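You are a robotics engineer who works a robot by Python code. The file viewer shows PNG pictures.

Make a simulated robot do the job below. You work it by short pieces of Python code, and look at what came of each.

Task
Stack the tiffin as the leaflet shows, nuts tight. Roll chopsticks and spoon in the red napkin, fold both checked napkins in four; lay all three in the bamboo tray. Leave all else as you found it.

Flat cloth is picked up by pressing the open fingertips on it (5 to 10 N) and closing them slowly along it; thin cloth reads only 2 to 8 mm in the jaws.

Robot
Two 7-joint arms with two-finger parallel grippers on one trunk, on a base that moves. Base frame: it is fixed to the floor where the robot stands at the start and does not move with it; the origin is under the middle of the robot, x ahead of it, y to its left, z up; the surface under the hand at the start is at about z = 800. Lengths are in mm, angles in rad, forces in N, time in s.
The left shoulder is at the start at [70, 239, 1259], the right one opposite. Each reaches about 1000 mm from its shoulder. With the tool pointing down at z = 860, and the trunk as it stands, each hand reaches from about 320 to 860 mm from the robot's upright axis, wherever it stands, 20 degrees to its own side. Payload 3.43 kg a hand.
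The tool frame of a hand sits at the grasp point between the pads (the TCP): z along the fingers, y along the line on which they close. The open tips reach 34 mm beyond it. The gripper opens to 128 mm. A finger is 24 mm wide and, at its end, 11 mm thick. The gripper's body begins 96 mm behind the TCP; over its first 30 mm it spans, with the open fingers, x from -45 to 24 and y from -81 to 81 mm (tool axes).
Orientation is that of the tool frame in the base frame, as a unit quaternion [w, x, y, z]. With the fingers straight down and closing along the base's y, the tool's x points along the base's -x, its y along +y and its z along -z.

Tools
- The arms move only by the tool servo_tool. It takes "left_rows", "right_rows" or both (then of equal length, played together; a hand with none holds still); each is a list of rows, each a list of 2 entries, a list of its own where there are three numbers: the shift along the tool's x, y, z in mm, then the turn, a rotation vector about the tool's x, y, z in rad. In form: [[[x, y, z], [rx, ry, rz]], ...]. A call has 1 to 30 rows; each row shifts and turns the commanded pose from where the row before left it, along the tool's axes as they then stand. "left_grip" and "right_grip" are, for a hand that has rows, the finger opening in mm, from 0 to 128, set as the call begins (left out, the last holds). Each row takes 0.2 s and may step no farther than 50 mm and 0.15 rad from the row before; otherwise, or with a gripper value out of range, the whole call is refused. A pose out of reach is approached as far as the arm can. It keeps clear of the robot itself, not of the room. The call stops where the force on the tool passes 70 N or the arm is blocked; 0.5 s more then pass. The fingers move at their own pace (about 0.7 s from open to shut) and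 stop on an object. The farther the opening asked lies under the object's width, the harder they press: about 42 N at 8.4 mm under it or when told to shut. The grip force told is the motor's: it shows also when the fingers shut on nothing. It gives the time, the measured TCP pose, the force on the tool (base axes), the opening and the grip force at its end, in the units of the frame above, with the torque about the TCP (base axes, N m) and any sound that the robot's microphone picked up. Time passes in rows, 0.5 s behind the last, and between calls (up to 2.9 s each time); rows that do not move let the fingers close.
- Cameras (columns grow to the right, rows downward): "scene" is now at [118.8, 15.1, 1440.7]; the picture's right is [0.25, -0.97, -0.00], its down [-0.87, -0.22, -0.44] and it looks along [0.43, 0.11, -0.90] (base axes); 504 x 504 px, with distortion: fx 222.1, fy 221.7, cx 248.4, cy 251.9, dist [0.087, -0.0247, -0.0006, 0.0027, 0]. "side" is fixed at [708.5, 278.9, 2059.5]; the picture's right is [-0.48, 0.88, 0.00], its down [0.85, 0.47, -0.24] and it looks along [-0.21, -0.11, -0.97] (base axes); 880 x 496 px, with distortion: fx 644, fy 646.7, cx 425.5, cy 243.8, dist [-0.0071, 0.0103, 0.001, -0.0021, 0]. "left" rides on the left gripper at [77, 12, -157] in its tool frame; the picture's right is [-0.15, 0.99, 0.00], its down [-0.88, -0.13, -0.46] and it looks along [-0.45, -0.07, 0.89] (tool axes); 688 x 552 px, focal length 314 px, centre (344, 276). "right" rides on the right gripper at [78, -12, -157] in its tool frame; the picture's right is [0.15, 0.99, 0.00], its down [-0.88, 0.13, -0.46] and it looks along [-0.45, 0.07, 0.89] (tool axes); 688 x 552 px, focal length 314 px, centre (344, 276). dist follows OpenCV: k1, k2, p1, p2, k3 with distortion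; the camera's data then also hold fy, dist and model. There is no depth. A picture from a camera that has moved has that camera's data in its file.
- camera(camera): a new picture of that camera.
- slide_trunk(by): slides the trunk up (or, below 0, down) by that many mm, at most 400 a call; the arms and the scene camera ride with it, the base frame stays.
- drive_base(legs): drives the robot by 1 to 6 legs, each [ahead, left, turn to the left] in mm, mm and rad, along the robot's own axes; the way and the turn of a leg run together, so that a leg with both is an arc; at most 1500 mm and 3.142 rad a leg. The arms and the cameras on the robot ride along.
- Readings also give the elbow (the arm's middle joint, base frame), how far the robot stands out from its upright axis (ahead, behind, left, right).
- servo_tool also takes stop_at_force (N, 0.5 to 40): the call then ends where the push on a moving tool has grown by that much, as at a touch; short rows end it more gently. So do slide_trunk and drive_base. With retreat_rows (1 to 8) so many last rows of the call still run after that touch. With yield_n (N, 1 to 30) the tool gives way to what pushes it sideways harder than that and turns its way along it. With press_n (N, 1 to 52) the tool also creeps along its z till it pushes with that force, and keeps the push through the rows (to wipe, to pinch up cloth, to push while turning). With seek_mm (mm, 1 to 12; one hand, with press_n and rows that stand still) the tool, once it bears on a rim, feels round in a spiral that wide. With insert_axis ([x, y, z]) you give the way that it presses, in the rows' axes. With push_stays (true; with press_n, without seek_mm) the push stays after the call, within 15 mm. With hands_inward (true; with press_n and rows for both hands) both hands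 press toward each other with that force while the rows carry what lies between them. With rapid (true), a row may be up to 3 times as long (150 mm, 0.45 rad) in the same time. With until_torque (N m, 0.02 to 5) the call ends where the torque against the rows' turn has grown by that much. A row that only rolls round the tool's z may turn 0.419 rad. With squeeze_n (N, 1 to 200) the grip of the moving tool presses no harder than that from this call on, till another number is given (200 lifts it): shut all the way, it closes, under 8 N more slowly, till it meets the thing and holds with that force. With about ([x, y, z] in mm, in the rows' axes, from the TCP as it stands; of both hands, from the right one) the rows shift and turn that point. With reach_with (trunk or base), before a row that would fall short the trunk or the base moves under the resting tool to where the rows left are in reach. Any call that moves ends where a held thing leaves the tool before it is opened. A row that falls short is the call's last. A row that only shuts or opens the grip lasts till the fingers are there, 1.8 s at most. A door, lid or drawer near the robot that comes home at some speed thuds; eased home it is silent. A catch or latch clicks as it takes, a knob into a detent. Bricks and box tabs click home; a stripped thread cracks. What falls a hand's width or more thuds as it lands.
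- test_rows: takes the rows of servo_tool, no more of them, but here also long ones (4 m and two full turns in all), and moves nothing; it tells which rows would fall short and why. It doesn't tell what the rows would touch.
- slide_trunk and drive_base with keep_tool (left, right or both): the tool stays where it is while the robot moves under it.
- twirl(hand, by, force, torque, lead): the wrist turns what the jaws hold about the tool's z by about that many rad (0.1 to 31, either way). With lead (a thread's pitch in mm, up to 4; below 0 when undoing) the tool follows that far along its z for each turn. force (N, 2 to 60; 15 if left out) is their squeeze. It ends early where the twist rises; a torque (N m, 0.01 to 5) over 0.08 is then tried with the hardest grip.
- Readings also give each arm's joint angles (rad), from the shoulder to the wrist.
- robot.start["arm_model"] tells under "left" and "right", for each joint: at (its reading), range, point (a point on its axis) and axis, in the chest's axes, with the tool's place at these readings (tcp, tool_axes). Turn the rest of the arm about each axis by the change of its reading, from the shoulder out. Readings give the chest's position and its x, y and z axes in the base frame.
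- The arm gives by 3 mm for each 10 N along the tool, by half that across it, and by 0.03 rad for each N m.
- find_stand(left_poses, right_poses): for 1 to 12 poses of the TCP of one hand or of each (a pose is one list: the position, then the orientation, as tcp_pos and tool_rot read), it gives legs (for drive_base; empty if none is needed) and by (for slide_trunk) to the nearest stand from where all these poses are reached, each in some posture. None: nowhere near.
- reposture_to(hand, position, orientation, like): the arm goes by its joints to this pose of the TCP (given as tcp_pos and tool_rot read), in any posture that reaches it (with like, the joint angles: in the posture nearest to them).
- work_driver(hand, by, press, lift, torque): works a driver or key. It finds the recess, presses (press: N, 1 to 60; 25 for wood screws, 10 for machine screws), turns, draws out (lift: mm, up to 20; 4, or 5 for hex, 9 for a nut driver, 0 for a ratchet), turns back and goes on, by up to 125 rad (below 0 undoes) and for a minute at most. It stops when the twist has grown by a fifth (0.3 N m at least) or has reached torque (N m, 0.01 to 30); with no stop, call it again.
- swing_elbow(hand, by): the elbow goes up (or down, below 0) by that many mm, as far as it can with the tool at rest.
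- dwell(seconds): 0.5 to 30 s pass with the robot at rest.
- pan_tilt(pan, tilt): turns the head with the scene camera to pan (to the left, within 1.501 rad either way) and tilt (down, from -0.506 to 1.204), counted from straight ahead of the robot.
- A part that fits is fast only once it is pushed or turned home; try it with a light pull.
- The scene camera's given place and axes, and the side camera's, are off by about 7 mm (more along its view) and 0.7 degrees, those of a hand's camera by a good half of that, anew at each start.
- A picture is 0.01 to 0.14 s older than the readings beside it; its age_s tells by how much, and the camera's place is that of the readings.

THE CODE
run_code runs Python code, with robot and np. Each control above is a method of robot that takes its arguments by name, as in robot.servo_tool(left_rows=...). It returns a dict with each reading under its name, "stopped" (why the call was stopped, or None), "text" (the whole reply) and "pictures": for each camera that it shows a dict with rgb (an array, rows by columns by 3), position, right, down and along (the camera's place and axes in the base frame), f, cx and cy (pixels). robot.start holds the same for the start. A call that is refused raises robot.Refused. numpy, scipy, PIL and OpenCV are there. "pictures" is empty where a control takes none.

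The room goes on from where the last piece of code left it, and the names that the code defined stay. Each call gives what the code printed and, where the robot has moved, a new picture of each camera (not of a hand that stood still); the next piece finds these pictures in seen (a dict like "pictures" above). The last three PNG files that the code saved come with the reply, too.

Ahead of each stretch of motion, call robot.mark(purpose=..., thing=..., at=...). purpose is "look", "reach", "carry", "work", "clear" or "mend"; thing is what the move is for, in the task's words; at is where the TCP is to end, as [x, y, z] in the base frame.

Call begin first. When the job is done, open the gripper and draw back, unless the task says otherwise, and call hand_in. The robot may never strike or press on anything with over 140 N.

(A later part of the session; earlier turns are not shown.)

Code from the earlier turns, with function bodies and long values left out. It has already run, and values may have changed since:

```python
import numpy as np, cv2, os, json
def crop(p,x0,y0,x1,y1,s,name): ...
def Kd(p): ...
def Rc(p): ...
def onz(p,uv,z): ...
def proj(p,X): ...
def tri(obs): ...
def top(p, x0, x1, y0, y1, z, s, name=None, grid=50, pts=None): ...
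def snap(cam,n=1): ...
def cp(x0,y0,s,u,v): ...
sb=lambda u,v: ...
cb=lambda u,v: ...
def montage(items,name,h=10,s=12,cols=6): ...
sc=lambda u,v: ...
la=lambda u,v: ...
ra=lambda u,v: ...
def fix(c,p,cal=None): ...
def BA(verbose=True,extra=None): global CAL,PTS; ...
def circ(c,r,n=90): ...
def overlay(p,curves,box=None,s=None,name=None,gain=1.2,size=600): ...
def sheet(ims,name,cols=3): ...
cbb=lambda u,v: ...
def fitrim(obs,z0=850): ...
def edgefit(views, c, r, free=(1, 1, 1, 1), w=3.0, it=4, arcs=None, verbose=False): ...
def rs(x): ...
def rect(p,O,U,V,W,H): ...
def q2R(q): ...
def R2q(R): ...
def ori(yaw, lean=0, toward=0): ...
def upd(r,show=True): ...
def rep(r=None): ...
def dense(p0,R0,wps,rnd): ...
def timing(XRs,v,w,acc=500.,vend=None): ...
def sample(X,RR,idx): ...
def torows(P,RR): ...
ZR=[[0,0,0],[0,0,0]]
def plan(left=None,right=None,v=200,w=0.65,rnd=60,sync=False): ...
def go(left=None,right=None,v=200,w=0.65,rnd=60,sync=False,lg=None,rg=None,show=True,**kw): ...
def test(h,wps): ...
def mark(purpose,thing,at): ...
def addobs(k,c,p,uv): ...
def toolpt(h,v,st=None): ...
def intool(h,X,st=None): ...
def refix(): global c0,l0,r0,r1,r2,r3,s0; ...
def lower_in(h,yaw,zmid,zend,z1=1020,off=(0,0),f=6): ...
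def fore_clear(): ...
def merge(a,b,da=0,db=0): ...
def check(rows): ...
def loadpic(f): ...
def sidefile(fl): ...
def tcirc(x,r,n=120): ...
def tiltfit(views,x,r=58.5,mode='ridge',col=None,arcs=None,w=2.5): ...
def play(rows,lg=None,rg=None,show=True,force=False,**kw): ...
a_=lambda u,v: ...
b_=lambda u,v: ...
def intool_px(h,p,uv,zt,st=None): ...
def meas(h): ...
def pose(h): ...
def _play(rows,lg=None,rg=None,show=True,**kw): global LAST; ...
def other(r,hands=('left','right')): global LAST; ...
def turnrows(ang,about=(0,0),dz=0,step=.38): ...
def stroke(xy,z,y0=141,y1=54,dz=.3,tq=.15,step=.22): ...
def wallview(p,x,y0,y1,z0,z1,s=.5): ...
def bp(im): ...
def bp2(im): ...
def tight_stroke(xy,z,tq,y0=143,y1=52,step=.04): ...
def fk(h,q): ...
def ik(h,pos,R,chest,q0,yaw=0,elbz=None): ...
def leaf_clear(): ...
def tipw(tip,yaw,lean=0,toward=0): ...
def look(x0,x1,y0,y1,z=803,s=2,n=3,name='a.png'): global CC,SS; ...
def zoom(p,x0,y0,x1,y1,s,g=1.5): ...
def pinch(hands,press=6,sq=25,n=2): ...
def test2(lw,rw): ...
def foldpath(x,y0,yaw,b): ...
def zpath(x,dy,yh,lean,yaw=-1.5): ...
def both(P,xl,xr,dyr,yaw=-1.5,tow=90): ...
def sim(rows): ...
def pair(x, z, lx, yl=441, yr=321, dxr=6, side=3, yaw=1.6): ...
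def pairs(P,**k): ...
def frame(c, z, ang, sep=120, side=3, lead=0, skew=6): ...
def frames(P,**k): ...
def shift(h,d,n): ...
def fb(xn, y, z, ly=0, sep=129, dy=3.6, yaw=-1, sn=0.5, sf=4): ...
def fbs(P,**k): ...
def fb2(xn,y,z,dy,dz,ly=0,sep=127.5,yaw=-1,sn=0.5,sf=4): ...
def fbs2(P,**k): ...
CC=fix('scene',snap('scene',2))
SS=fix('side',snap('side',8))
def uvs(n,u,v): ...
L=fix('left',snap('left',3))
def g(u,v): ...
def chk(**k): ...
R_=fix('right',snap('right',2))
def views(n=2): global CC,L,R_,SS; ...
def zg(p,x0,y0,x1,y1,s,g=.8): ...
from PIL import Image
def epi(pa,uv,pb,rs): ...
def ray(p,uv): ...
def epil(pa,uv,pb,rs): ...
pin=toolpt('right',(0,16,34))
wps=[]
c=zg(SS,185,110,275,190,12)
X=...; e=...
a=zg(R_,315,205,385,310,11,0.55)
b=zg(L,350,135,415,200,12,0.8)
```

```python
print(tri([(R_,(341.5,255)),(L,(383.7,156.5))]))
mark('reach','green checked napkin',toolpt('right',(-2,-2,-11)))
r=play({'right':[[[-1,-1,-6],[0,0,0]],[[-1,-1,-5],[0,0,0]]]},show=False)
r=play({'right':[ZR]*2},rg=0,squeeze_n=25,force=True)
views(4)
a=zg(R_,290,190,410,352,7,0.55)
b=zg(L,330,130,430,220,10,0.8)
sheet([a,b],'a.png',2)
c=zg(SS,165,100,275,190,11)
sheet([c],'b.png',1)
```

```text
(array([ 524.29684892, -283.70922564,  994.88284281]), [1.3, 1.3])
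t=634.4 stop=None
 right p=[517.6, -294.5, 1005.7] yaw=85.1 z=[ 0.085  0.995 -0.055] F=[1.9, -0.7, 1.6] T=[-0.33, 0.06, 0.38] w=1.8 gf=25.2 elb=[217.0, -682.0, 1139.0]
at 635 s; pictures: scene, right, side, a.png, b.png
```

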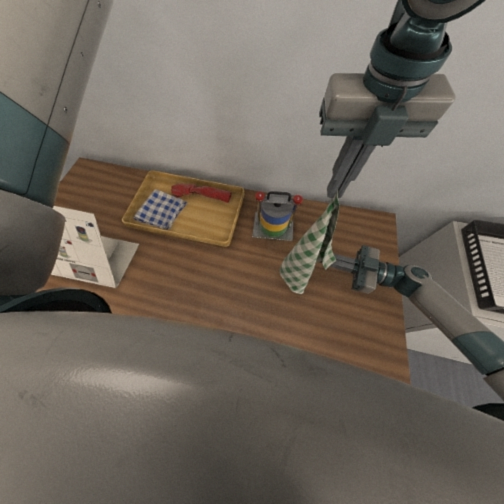

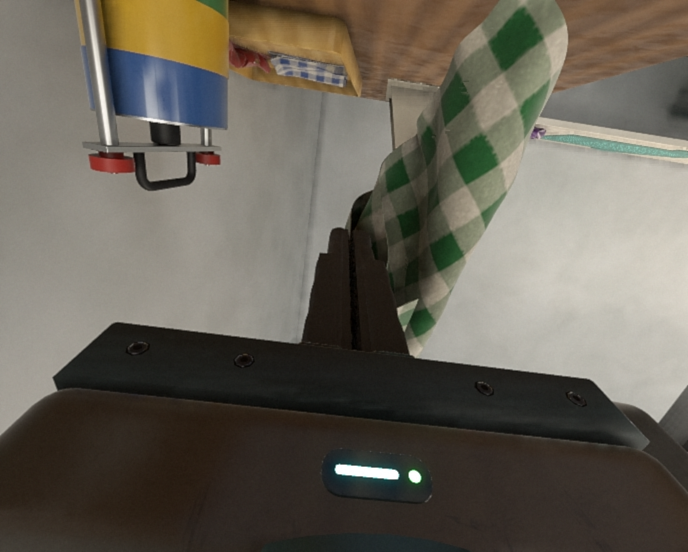

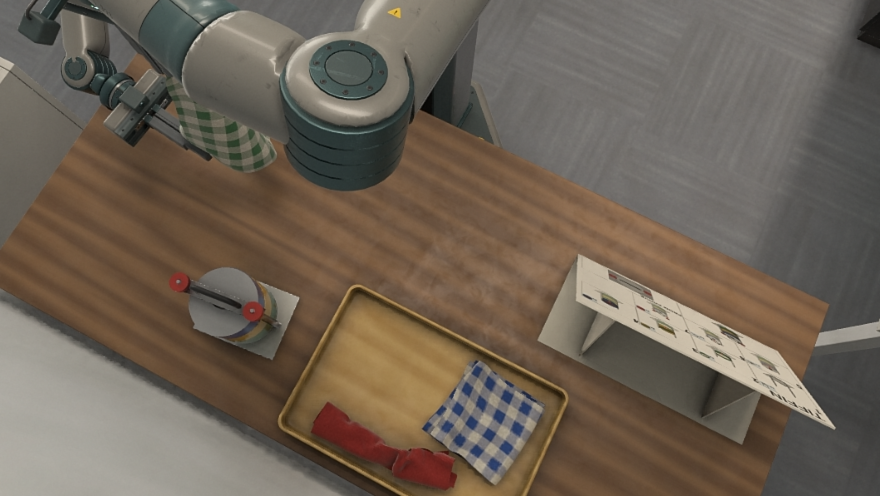

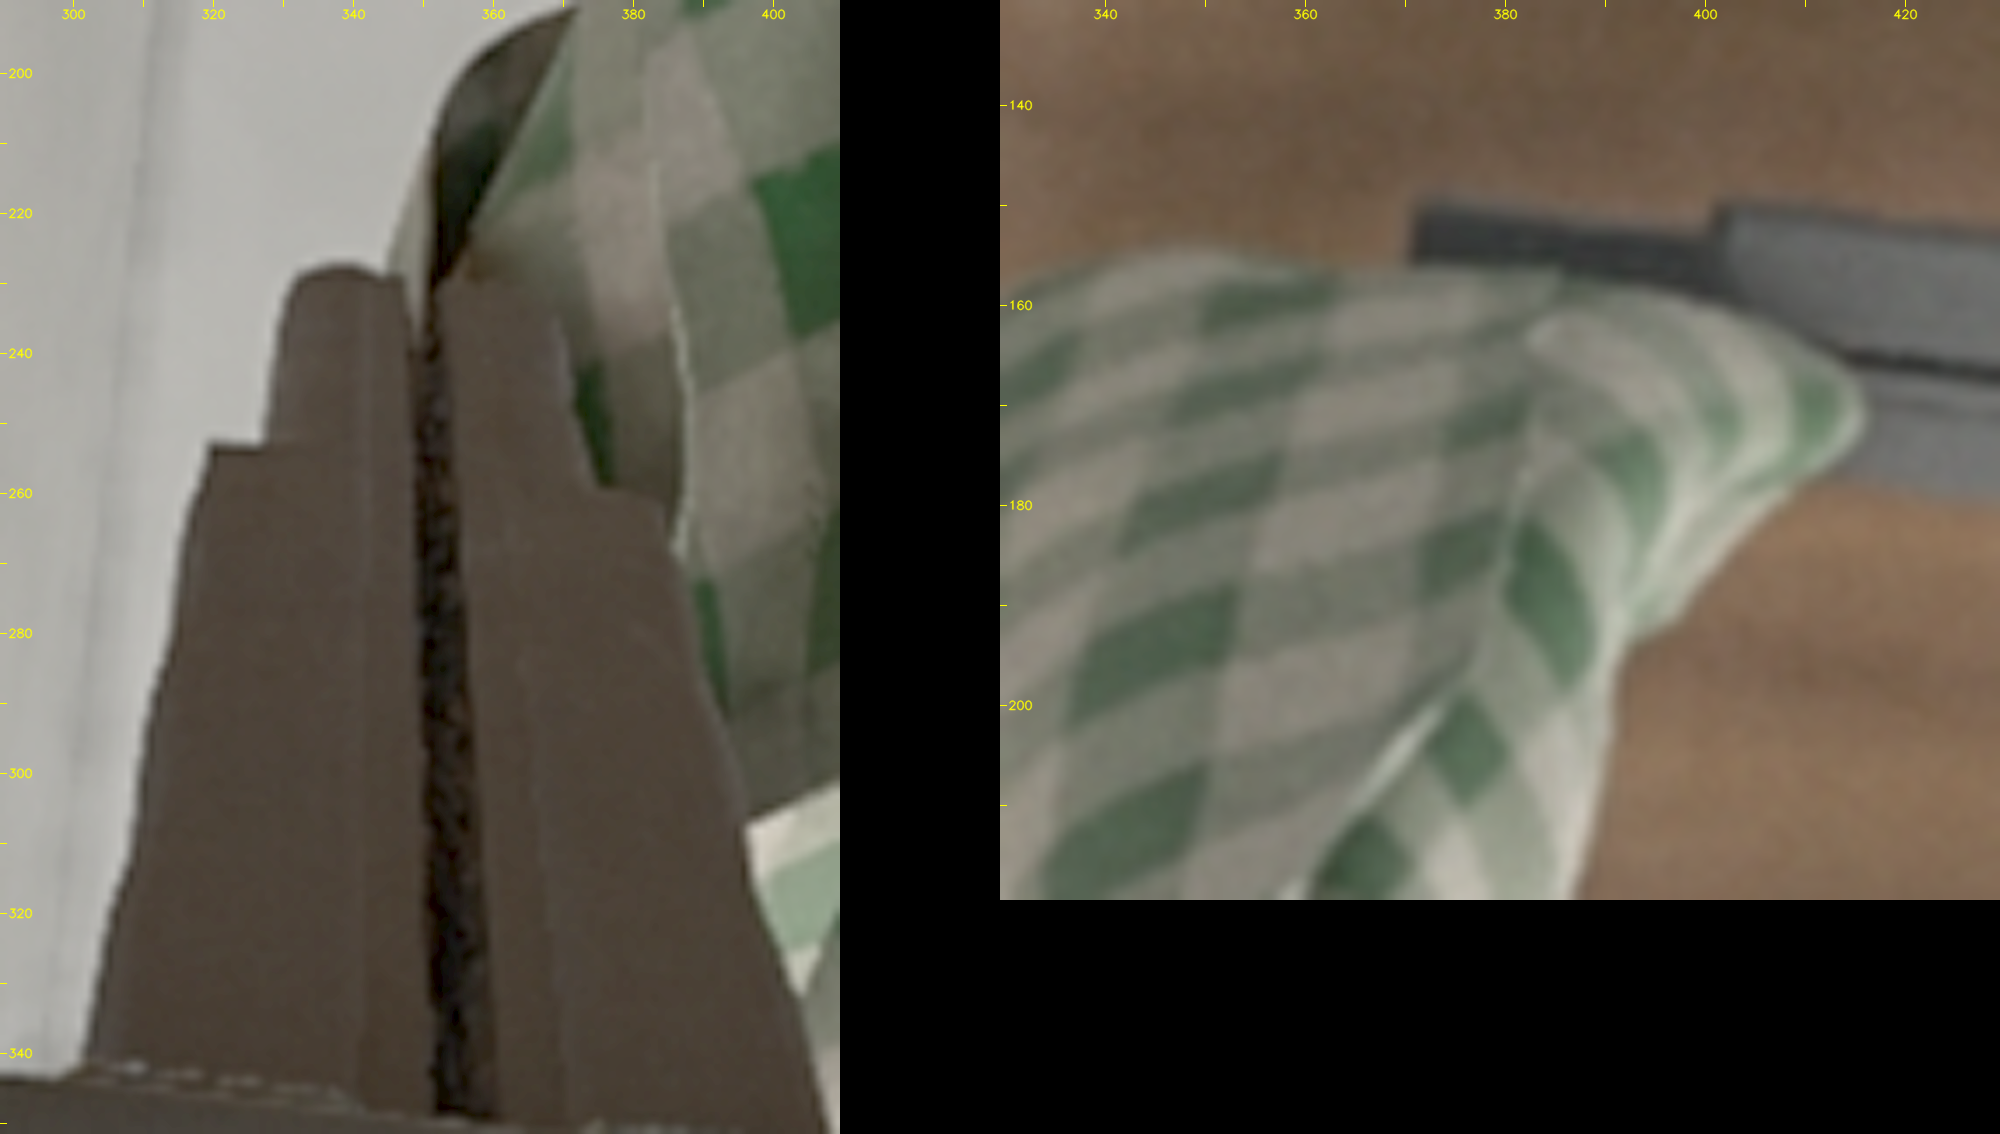

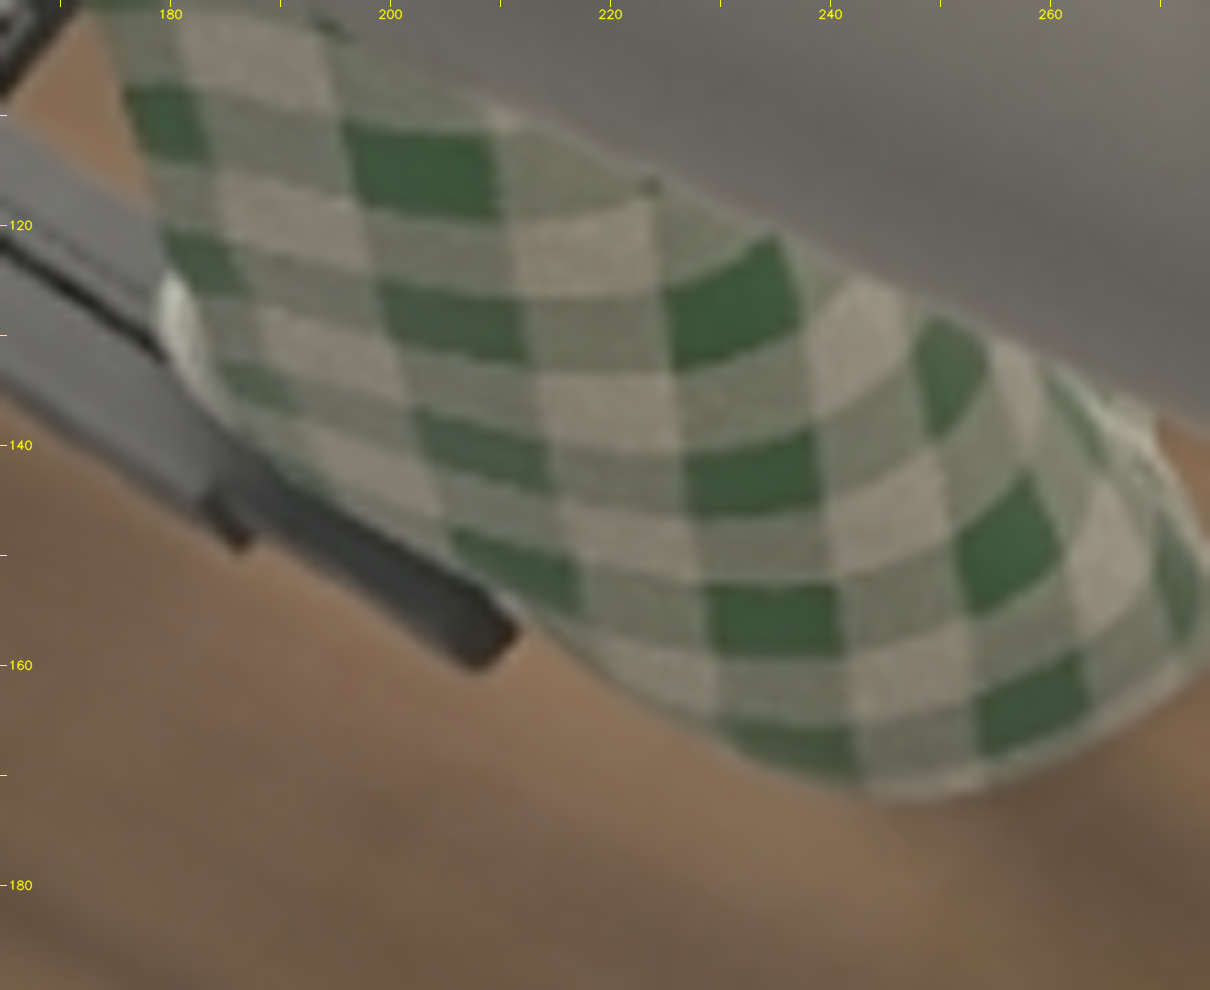

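```python
lw=[];rw=[]
for th,Rp,dx,rl,ll,ly,dist in((18,(520,-262,1018),-16,76,2,-172,293),(30,(520,-256,1044),-10,63,5,-174,292),(45,(520,-245,1092),-5,47,8,-176,292),(60,(520,-230,1148),0,31,11,-178,292),(76,(522,-207,1172),8,14,14,-180,292),(90,(525,-195,1168),15,0,15,-180,294)):
    t=np.radians(th);Lp=np.array(Rp)+[dx,dist*np.sin(t),dist*np.cos(t)+(4 if th==90 else 0)]
    yw=85+5*th/90
    lw.append(tipw(Lp,ly,ll,-90));rw.append(tipw(Rp,yw,rl,yw))
    print(Lp.round(0))
def gp(x,z,dx=15,dz=4,lr=0,yl=99,yr=-195,ll=15):
    return tipw((x+dx,yl,z+dz),-180,ll,-90),tipw((x,yr,z),90,abs(lr),180 if lr>0 else 0)
ext=[gp(515,1125),gp(400,1020),gp(310,930),gp(400,890),gp(490,803,lr=12)]
print(test2(lw+[e[0] for e in ext],rw+[e[1] for e in ext]))
rows=plan(left=lw,right=rw,v=130,w=0.5,rnd=40,sync=True)
S=sim(rows)
print([round(float(np.linalg.norm((a[0]+a[1].apply([0,0,34]))-(b[0]+b[1].apply([0,0,34])))),0) for a,b in zip(S['left'],S['right'])])
```

```text
[ 504. -171. 1297.]
[ 510. -110. 1297.]
[ 515.  -39. 1298.]
[ 520.   23. 1294.]
[ 530.   76. 1243.]
[ 540.   99. 1172.]
every row is in reach
[295.0, 293.0, 292.0, 291.0, 291.0, 290.0, 290.0, 290.0, 290.0, 289.0, 289.0, 289.0, 289.0, 290.0, 291.0, 291.0, 293.0, 294.0]
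at 635 s; pictures: scene, side
```

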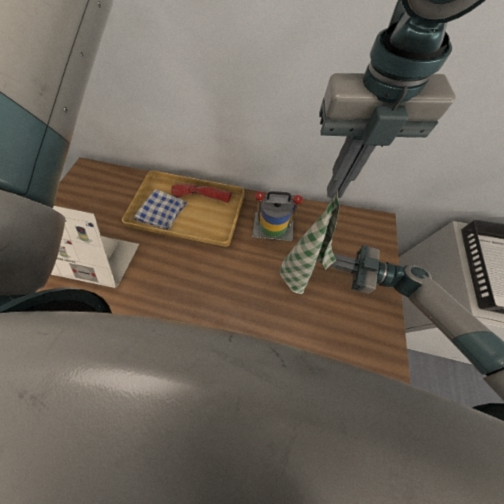

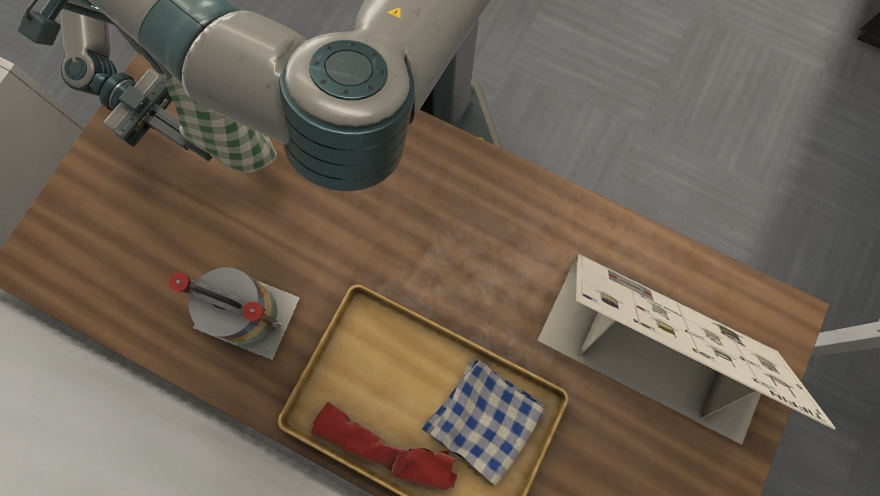

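```python
mark('work','green checked napkin',rw[-1][0])
r=play(rows)
r=robot.dwell(seconds=1.0)
views(3)
Image.fromarray(CC['rgb'][130:330,120:380]).resize((1300,1000),Image.LANCZOS).save('c.png')
sheet([zg(R_,150,0,550,380,2),zg(L,200,0,688,380,2)],'a.png',2)
print(leaf_clear())
```

```text
t=639.8 stop=None
 left p=[540.9, 108.9, 1205.1] yaw=-180.0 z=[-0.002 -0.26  -0.966] F=[0.3, 0.0, -0.1] T=[-0.02, 0.04, 0.03] w=1.8 gf=25.5 elb=[350.0, 451.0, 1439.0]
 right p=[525.0, -194.7, 1202.2] yaw=89.7 z=[ 0.003 -0.    -1.   ] F=[-0.1, 0.6, 0.2] T=[-0.09, -0.06, -0.03] w=1.8 gf=25.7 elb=[536.0, -531.0, 1395.0]
(376, 388)
at 641 s; pictures: scene, right, left, side, c.png, a.png
```

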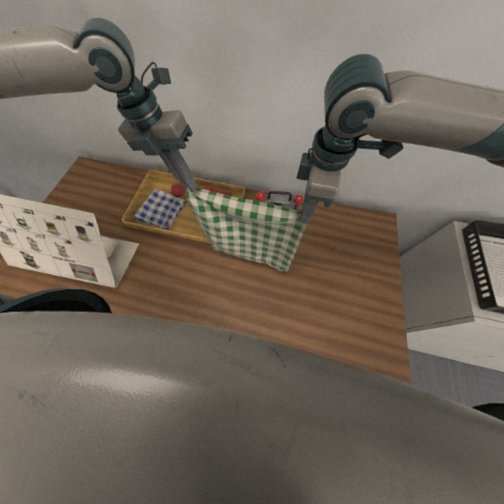

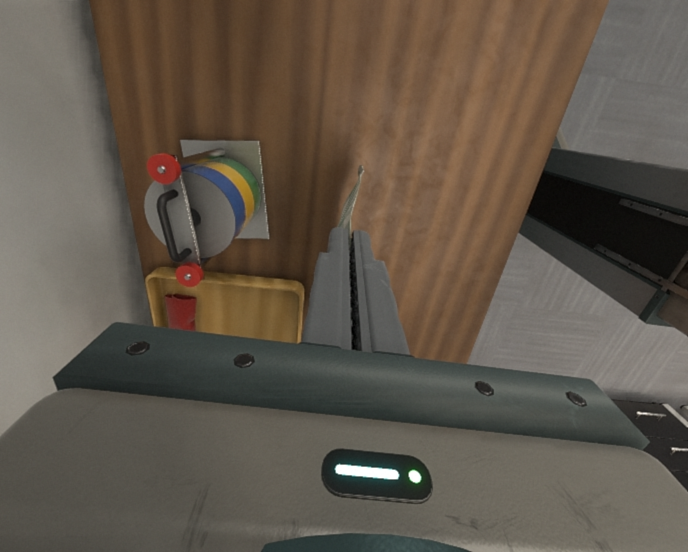

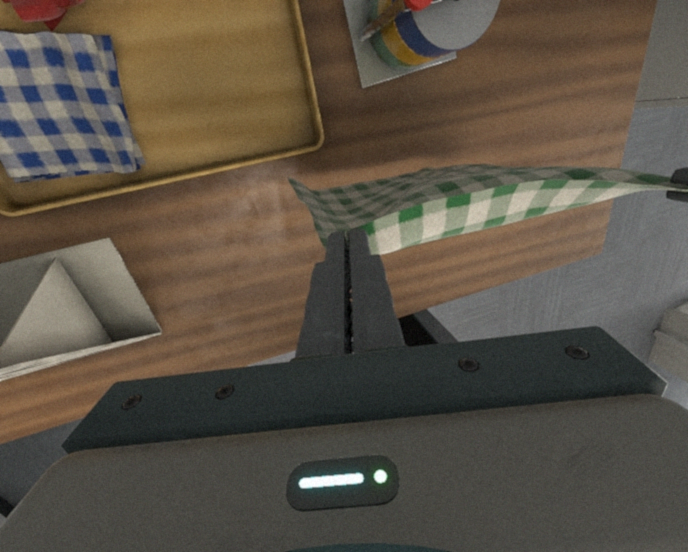

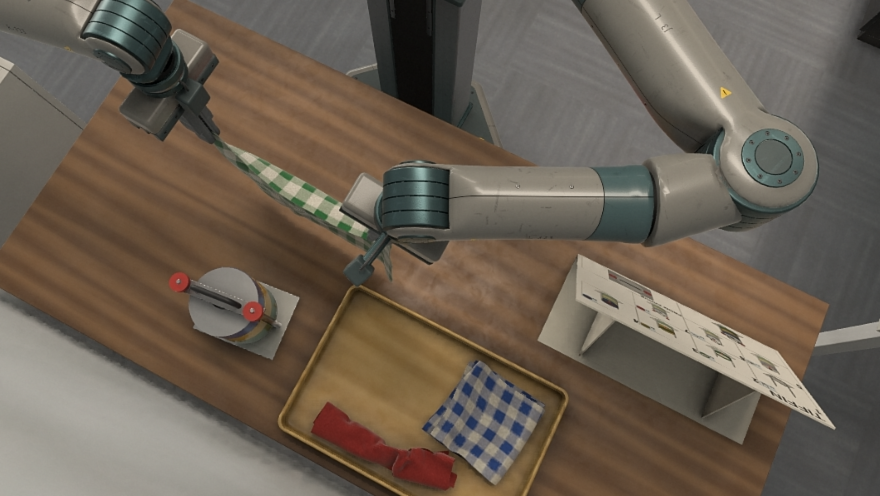

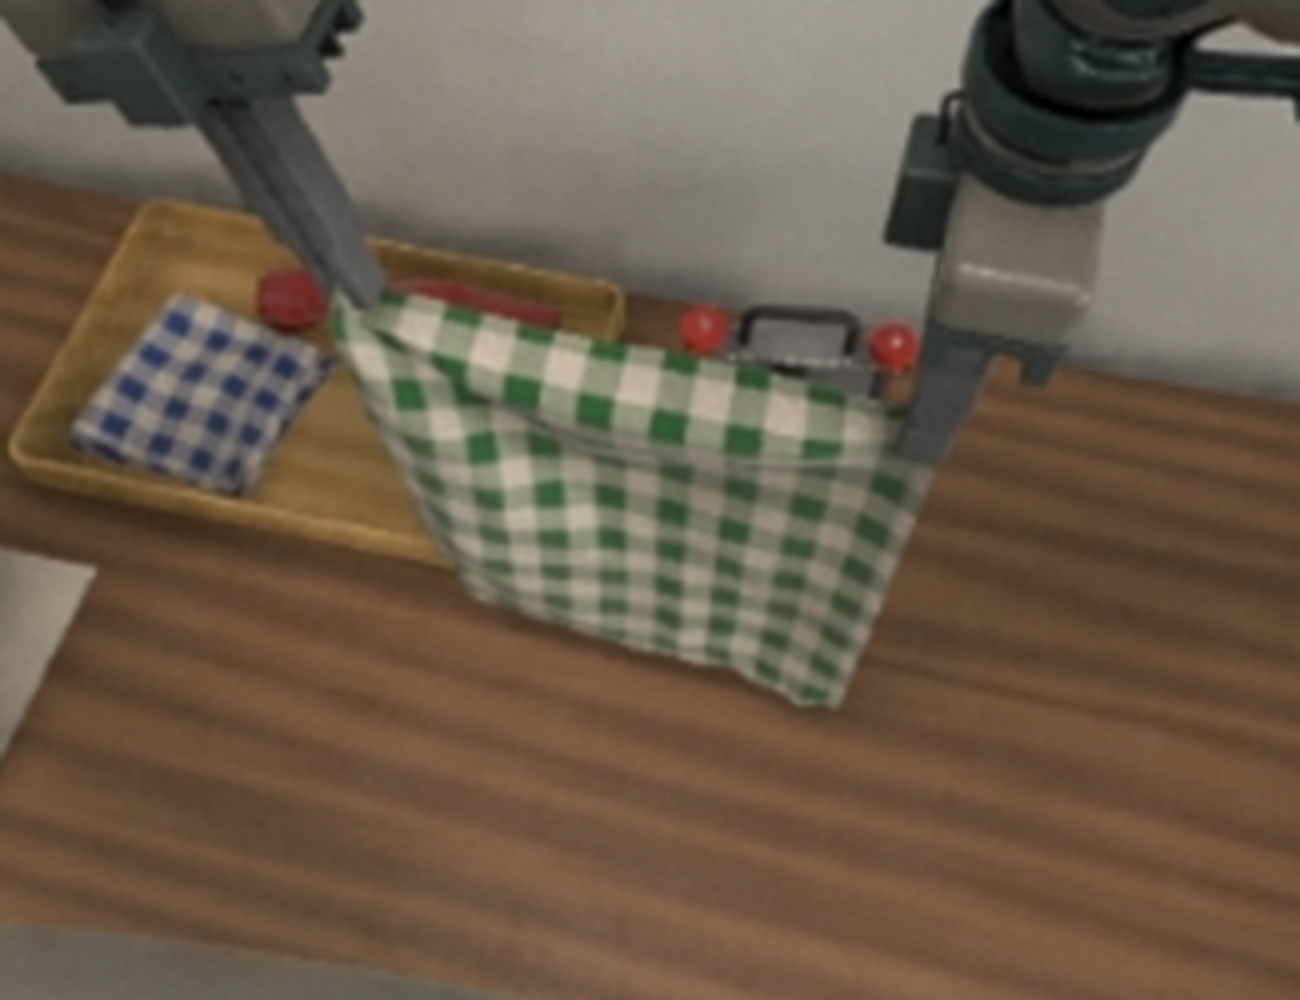

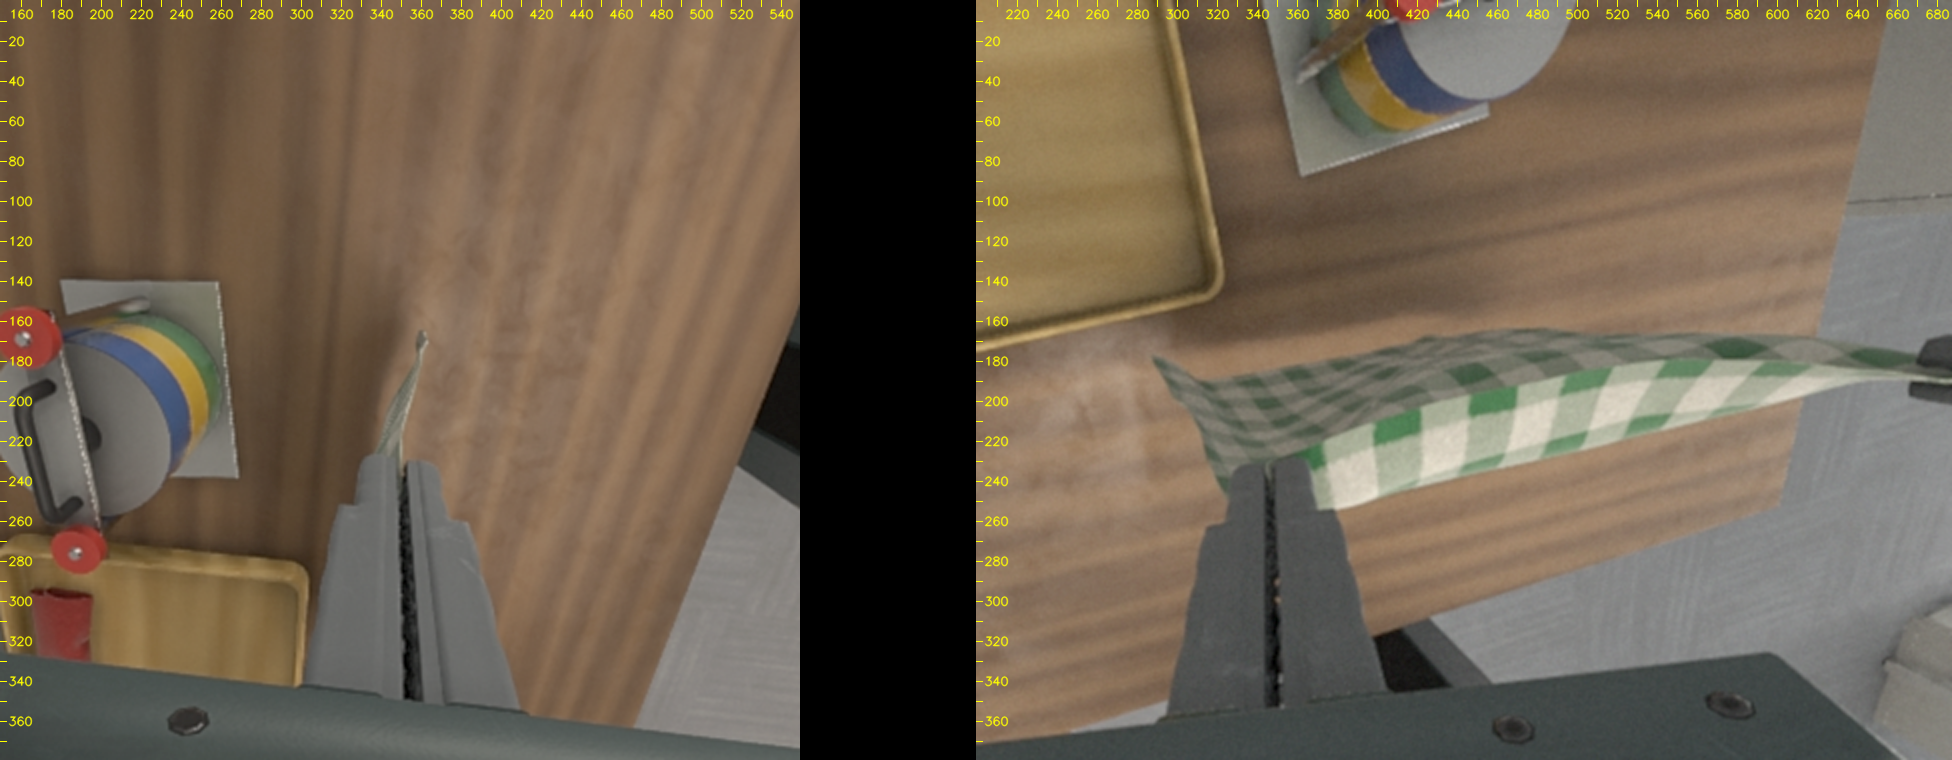

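```python
print(tri([(L,(288,177)),(SS,(391,280))]))
X,e=tri([(L,(288,177)),(SS,(391,280))]);print(proj(CC,X))
print(tri([(R_,(360,165)),(CC,(287.5,271.8))]))
print(tri([(L,(288,177)),(SS,(391,280)),(CC,(215,249.5))]))
sheet([zg(SS,340,220,420,300,10),zg(CC,200,230,300,285,10)],'a.png',2)
```

```text
(array([545.38591583, 104.24478771, 852.72284253]), [2.5, 2.5])
[209.64458999 244.54611474]
(array([ 505.72107725, -208.27419753,  860.6647003 ]), [1.5, 1.5])
(array([542.3570927 ,  96.08845867, 813.64296552]), [5.4, 5.5, 9.3])
at 641 s; pictures: a.png
```

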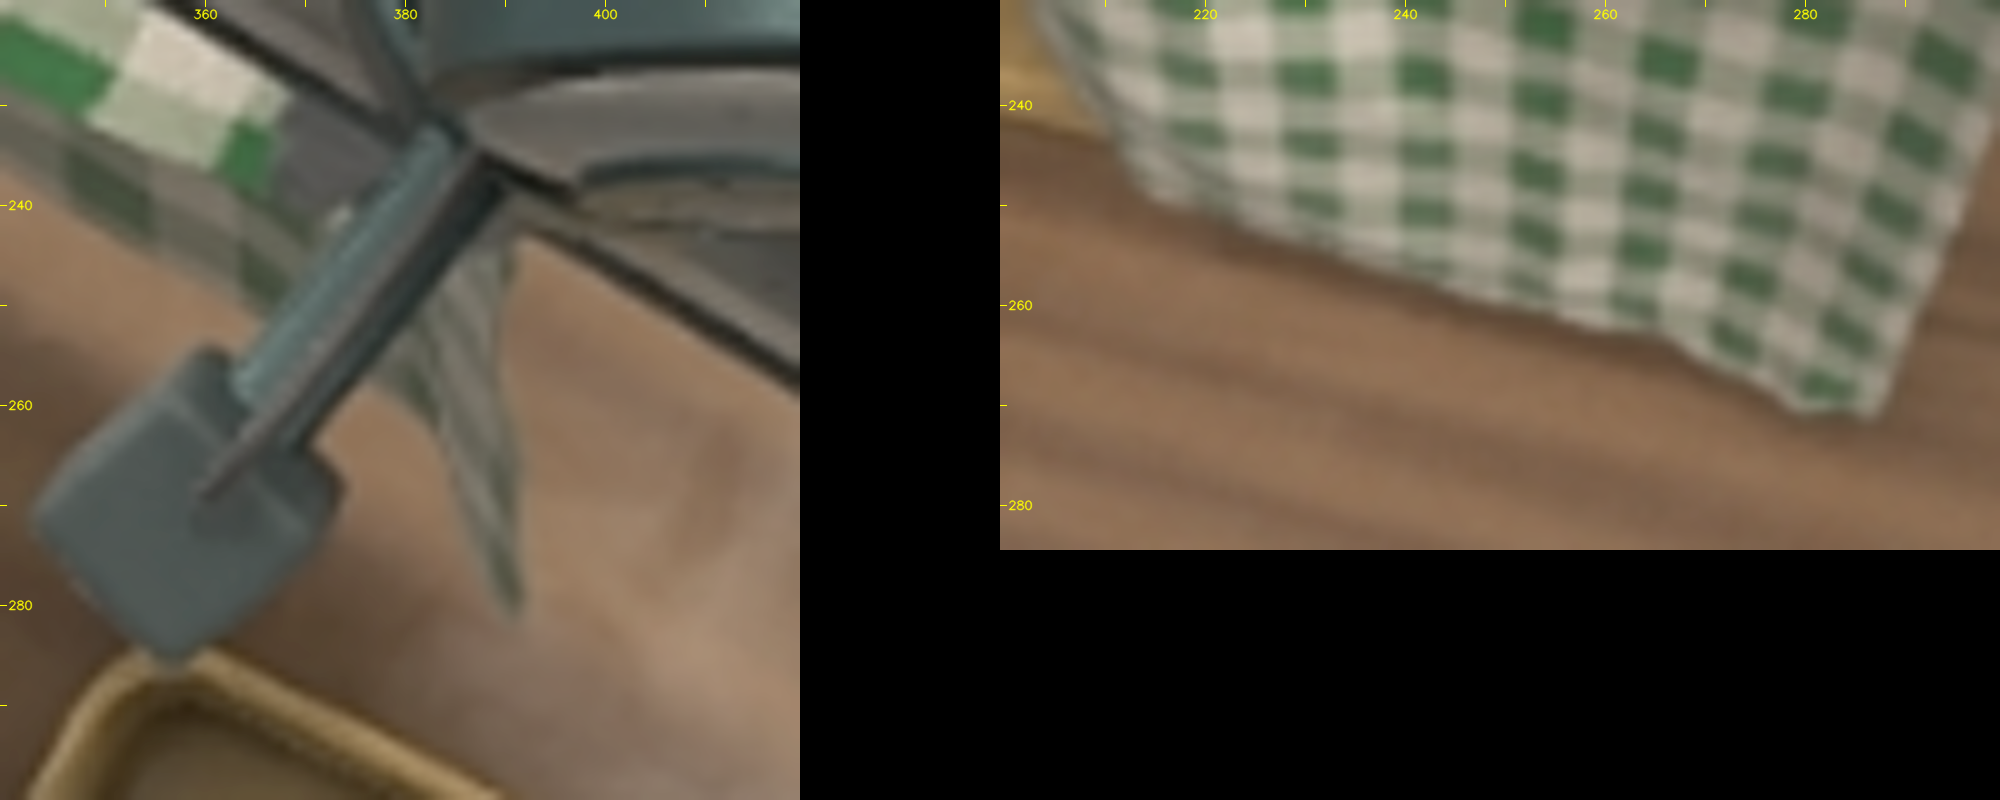

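```python
def gp(x,z,dx=15,dz=4,lr=0,yl=101,yr=-195,ll=15):
    return tipw((x+dx,yl,z+dz),-180,ll,-90),tipw((x,yr,z),90,abs(lr),180 if lr>0 else 0)
P=[gp(520,1122),gp(468,1098),gp(400,1040),gp(298,932)]
rows=plan(left=[p[0] for p in P],right=[p[1] for p in P],v=120,w=0.5,rnd=25,sync=True)
mark('work','green checked napkin',P[-1][1][0])
r=play(rows)
print(leaf_clear())
views(3)
look(260,580,-260,180,z=802,s=2,name='a.png')
```

```text
t=645.0 stop=None
 left p=[313.5, 110.5, 968.8] yaw=-179.9 z=[ 0.004 -0.26  -0.966] F=[0.4, -0.6, 0.6] T=[0.14, 0.05, 0.02] w=1.8 gf=25.5 elb=[256.0, 476.0, 1333.0]
 right p=[298.7, -194.5, 965.7] yaw=89.7 z=[ 0.003 -0.    -1.   ] F=[0.4, -0.2, 0.1] T=[0.03, 0.05, -0.02] w=1.8 gf=25.4 elb=[460.0, -491.0, 1188.0]
(271, 333)
at 645 s; pictures: scene, right, left, side, a.png
```

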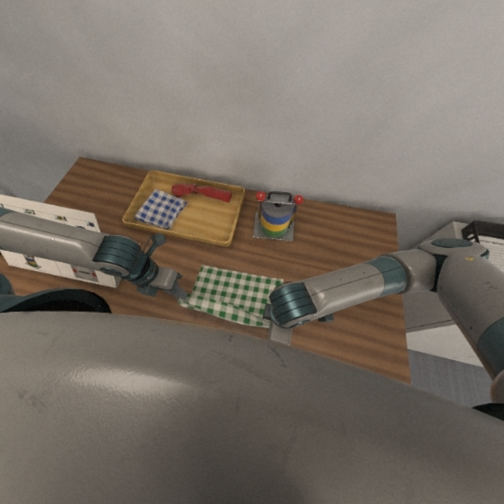

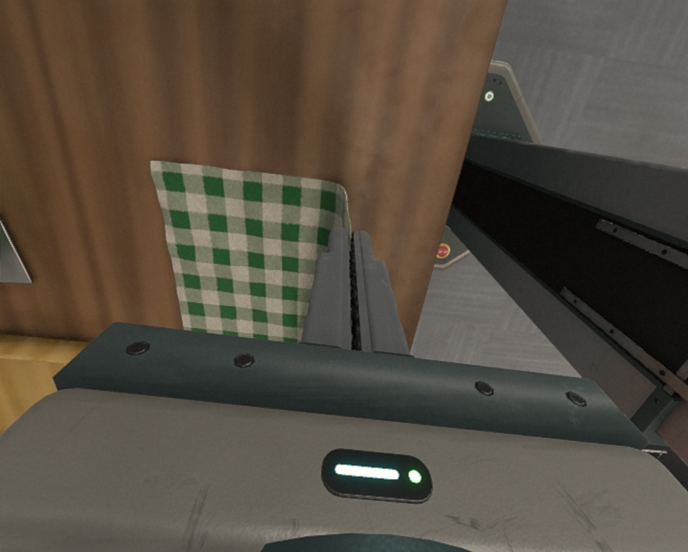

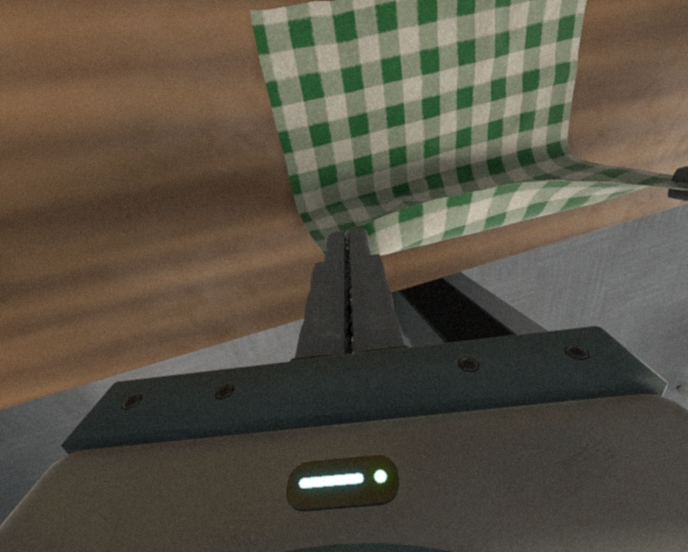

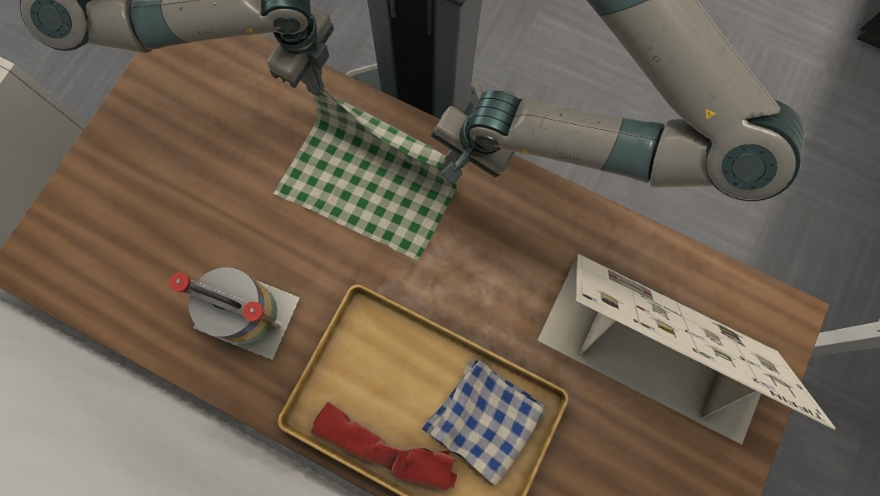

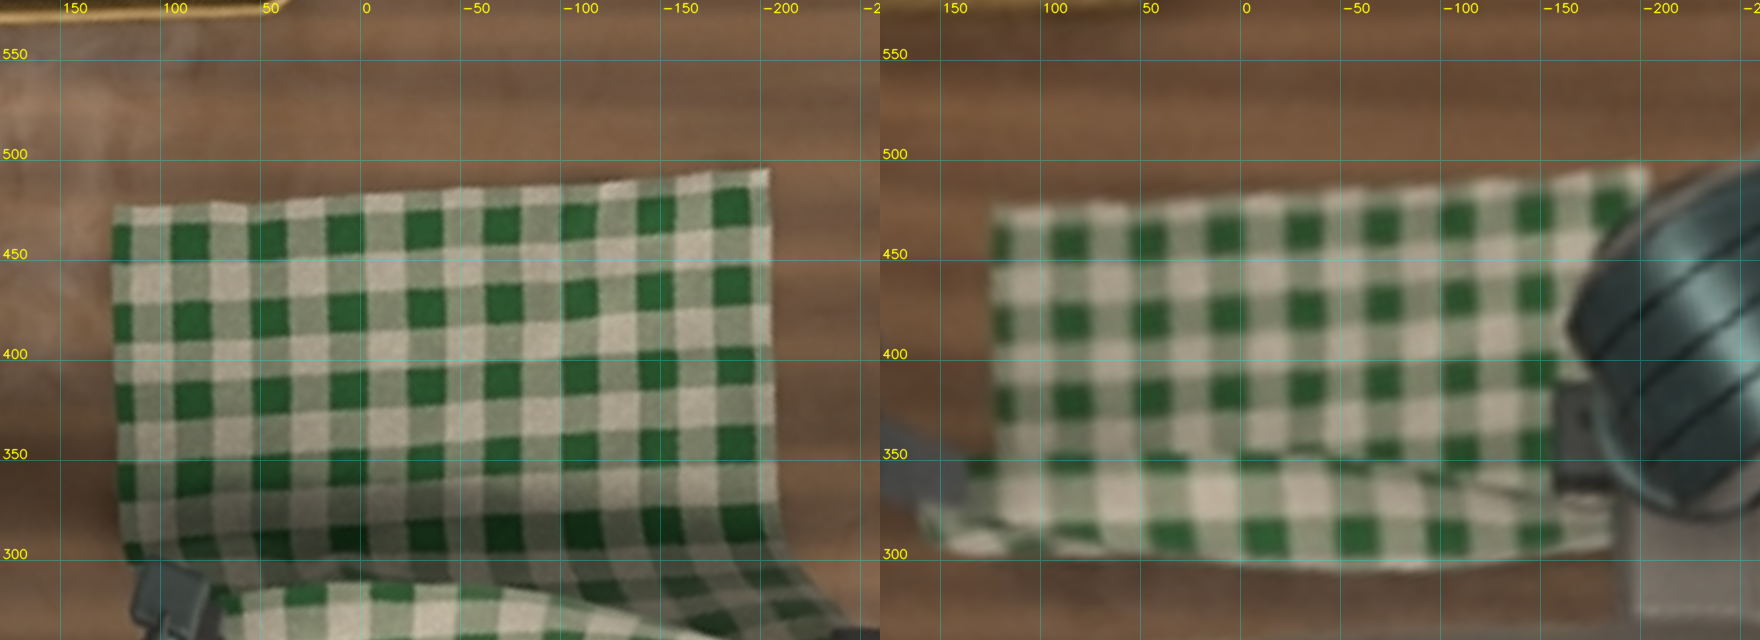

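```python
P=[gp(350,938,dx=8,yl=105,yr=-191,ll=13),gp(402,918,dx=2,yl=108,yr=-188,ll=11),gp(447,874,dx=-3,dz=3,yl=111,yr=-185.5,ll=8),gp(469,832,dx=-4.5,dz=2,yl=112,yr=-184.5,ll=6),gp(472,805.5,dx=-5,dz=1.5,yl=112,yr=-184.5,ll=5)]
rows=plan(left=[p[0] for p in P],right=[p[1] for p in P],v=100,w=0.5,rnd=25,sync=True)
mark('work','green checked napkin',P[-1][1][0])
r=play(rows)
print(leaf_clear())
views(3)
look(280,560,-260,180,z=803,s=2,name='a.png')
sheet([top(R_,300,540,-260,-60,803,4,grid=20),top(L,300,540,-20,180,803,4,grid=20)],'b.png',2)
```

```text
t=648.5 stop=None
 left p=[466.5, 114.9, 841.4] yaw=-179.8 z=[ 0.006 -0.088 -0.996] F=[-0.4, -0.1, 0.2] T=[0.0, -0.08, 0.05] w=1.8 gf=25.5 elb=[359.0, 397.0, 1266.0]
 right p=[472.2, -184.2, 839.6] yaw=90.2 z=[ 0.    -0.003 -1.   ] F=[0.1, 0.0, 0.5] T=[-0.01, -0.03, -0.01] w=1.8 gf=25.3 elb=[465.0, -501.0, 1199.0]
(172, 223)
at 649 s; pictures: scene, right, left, side, a.png, b.png
```

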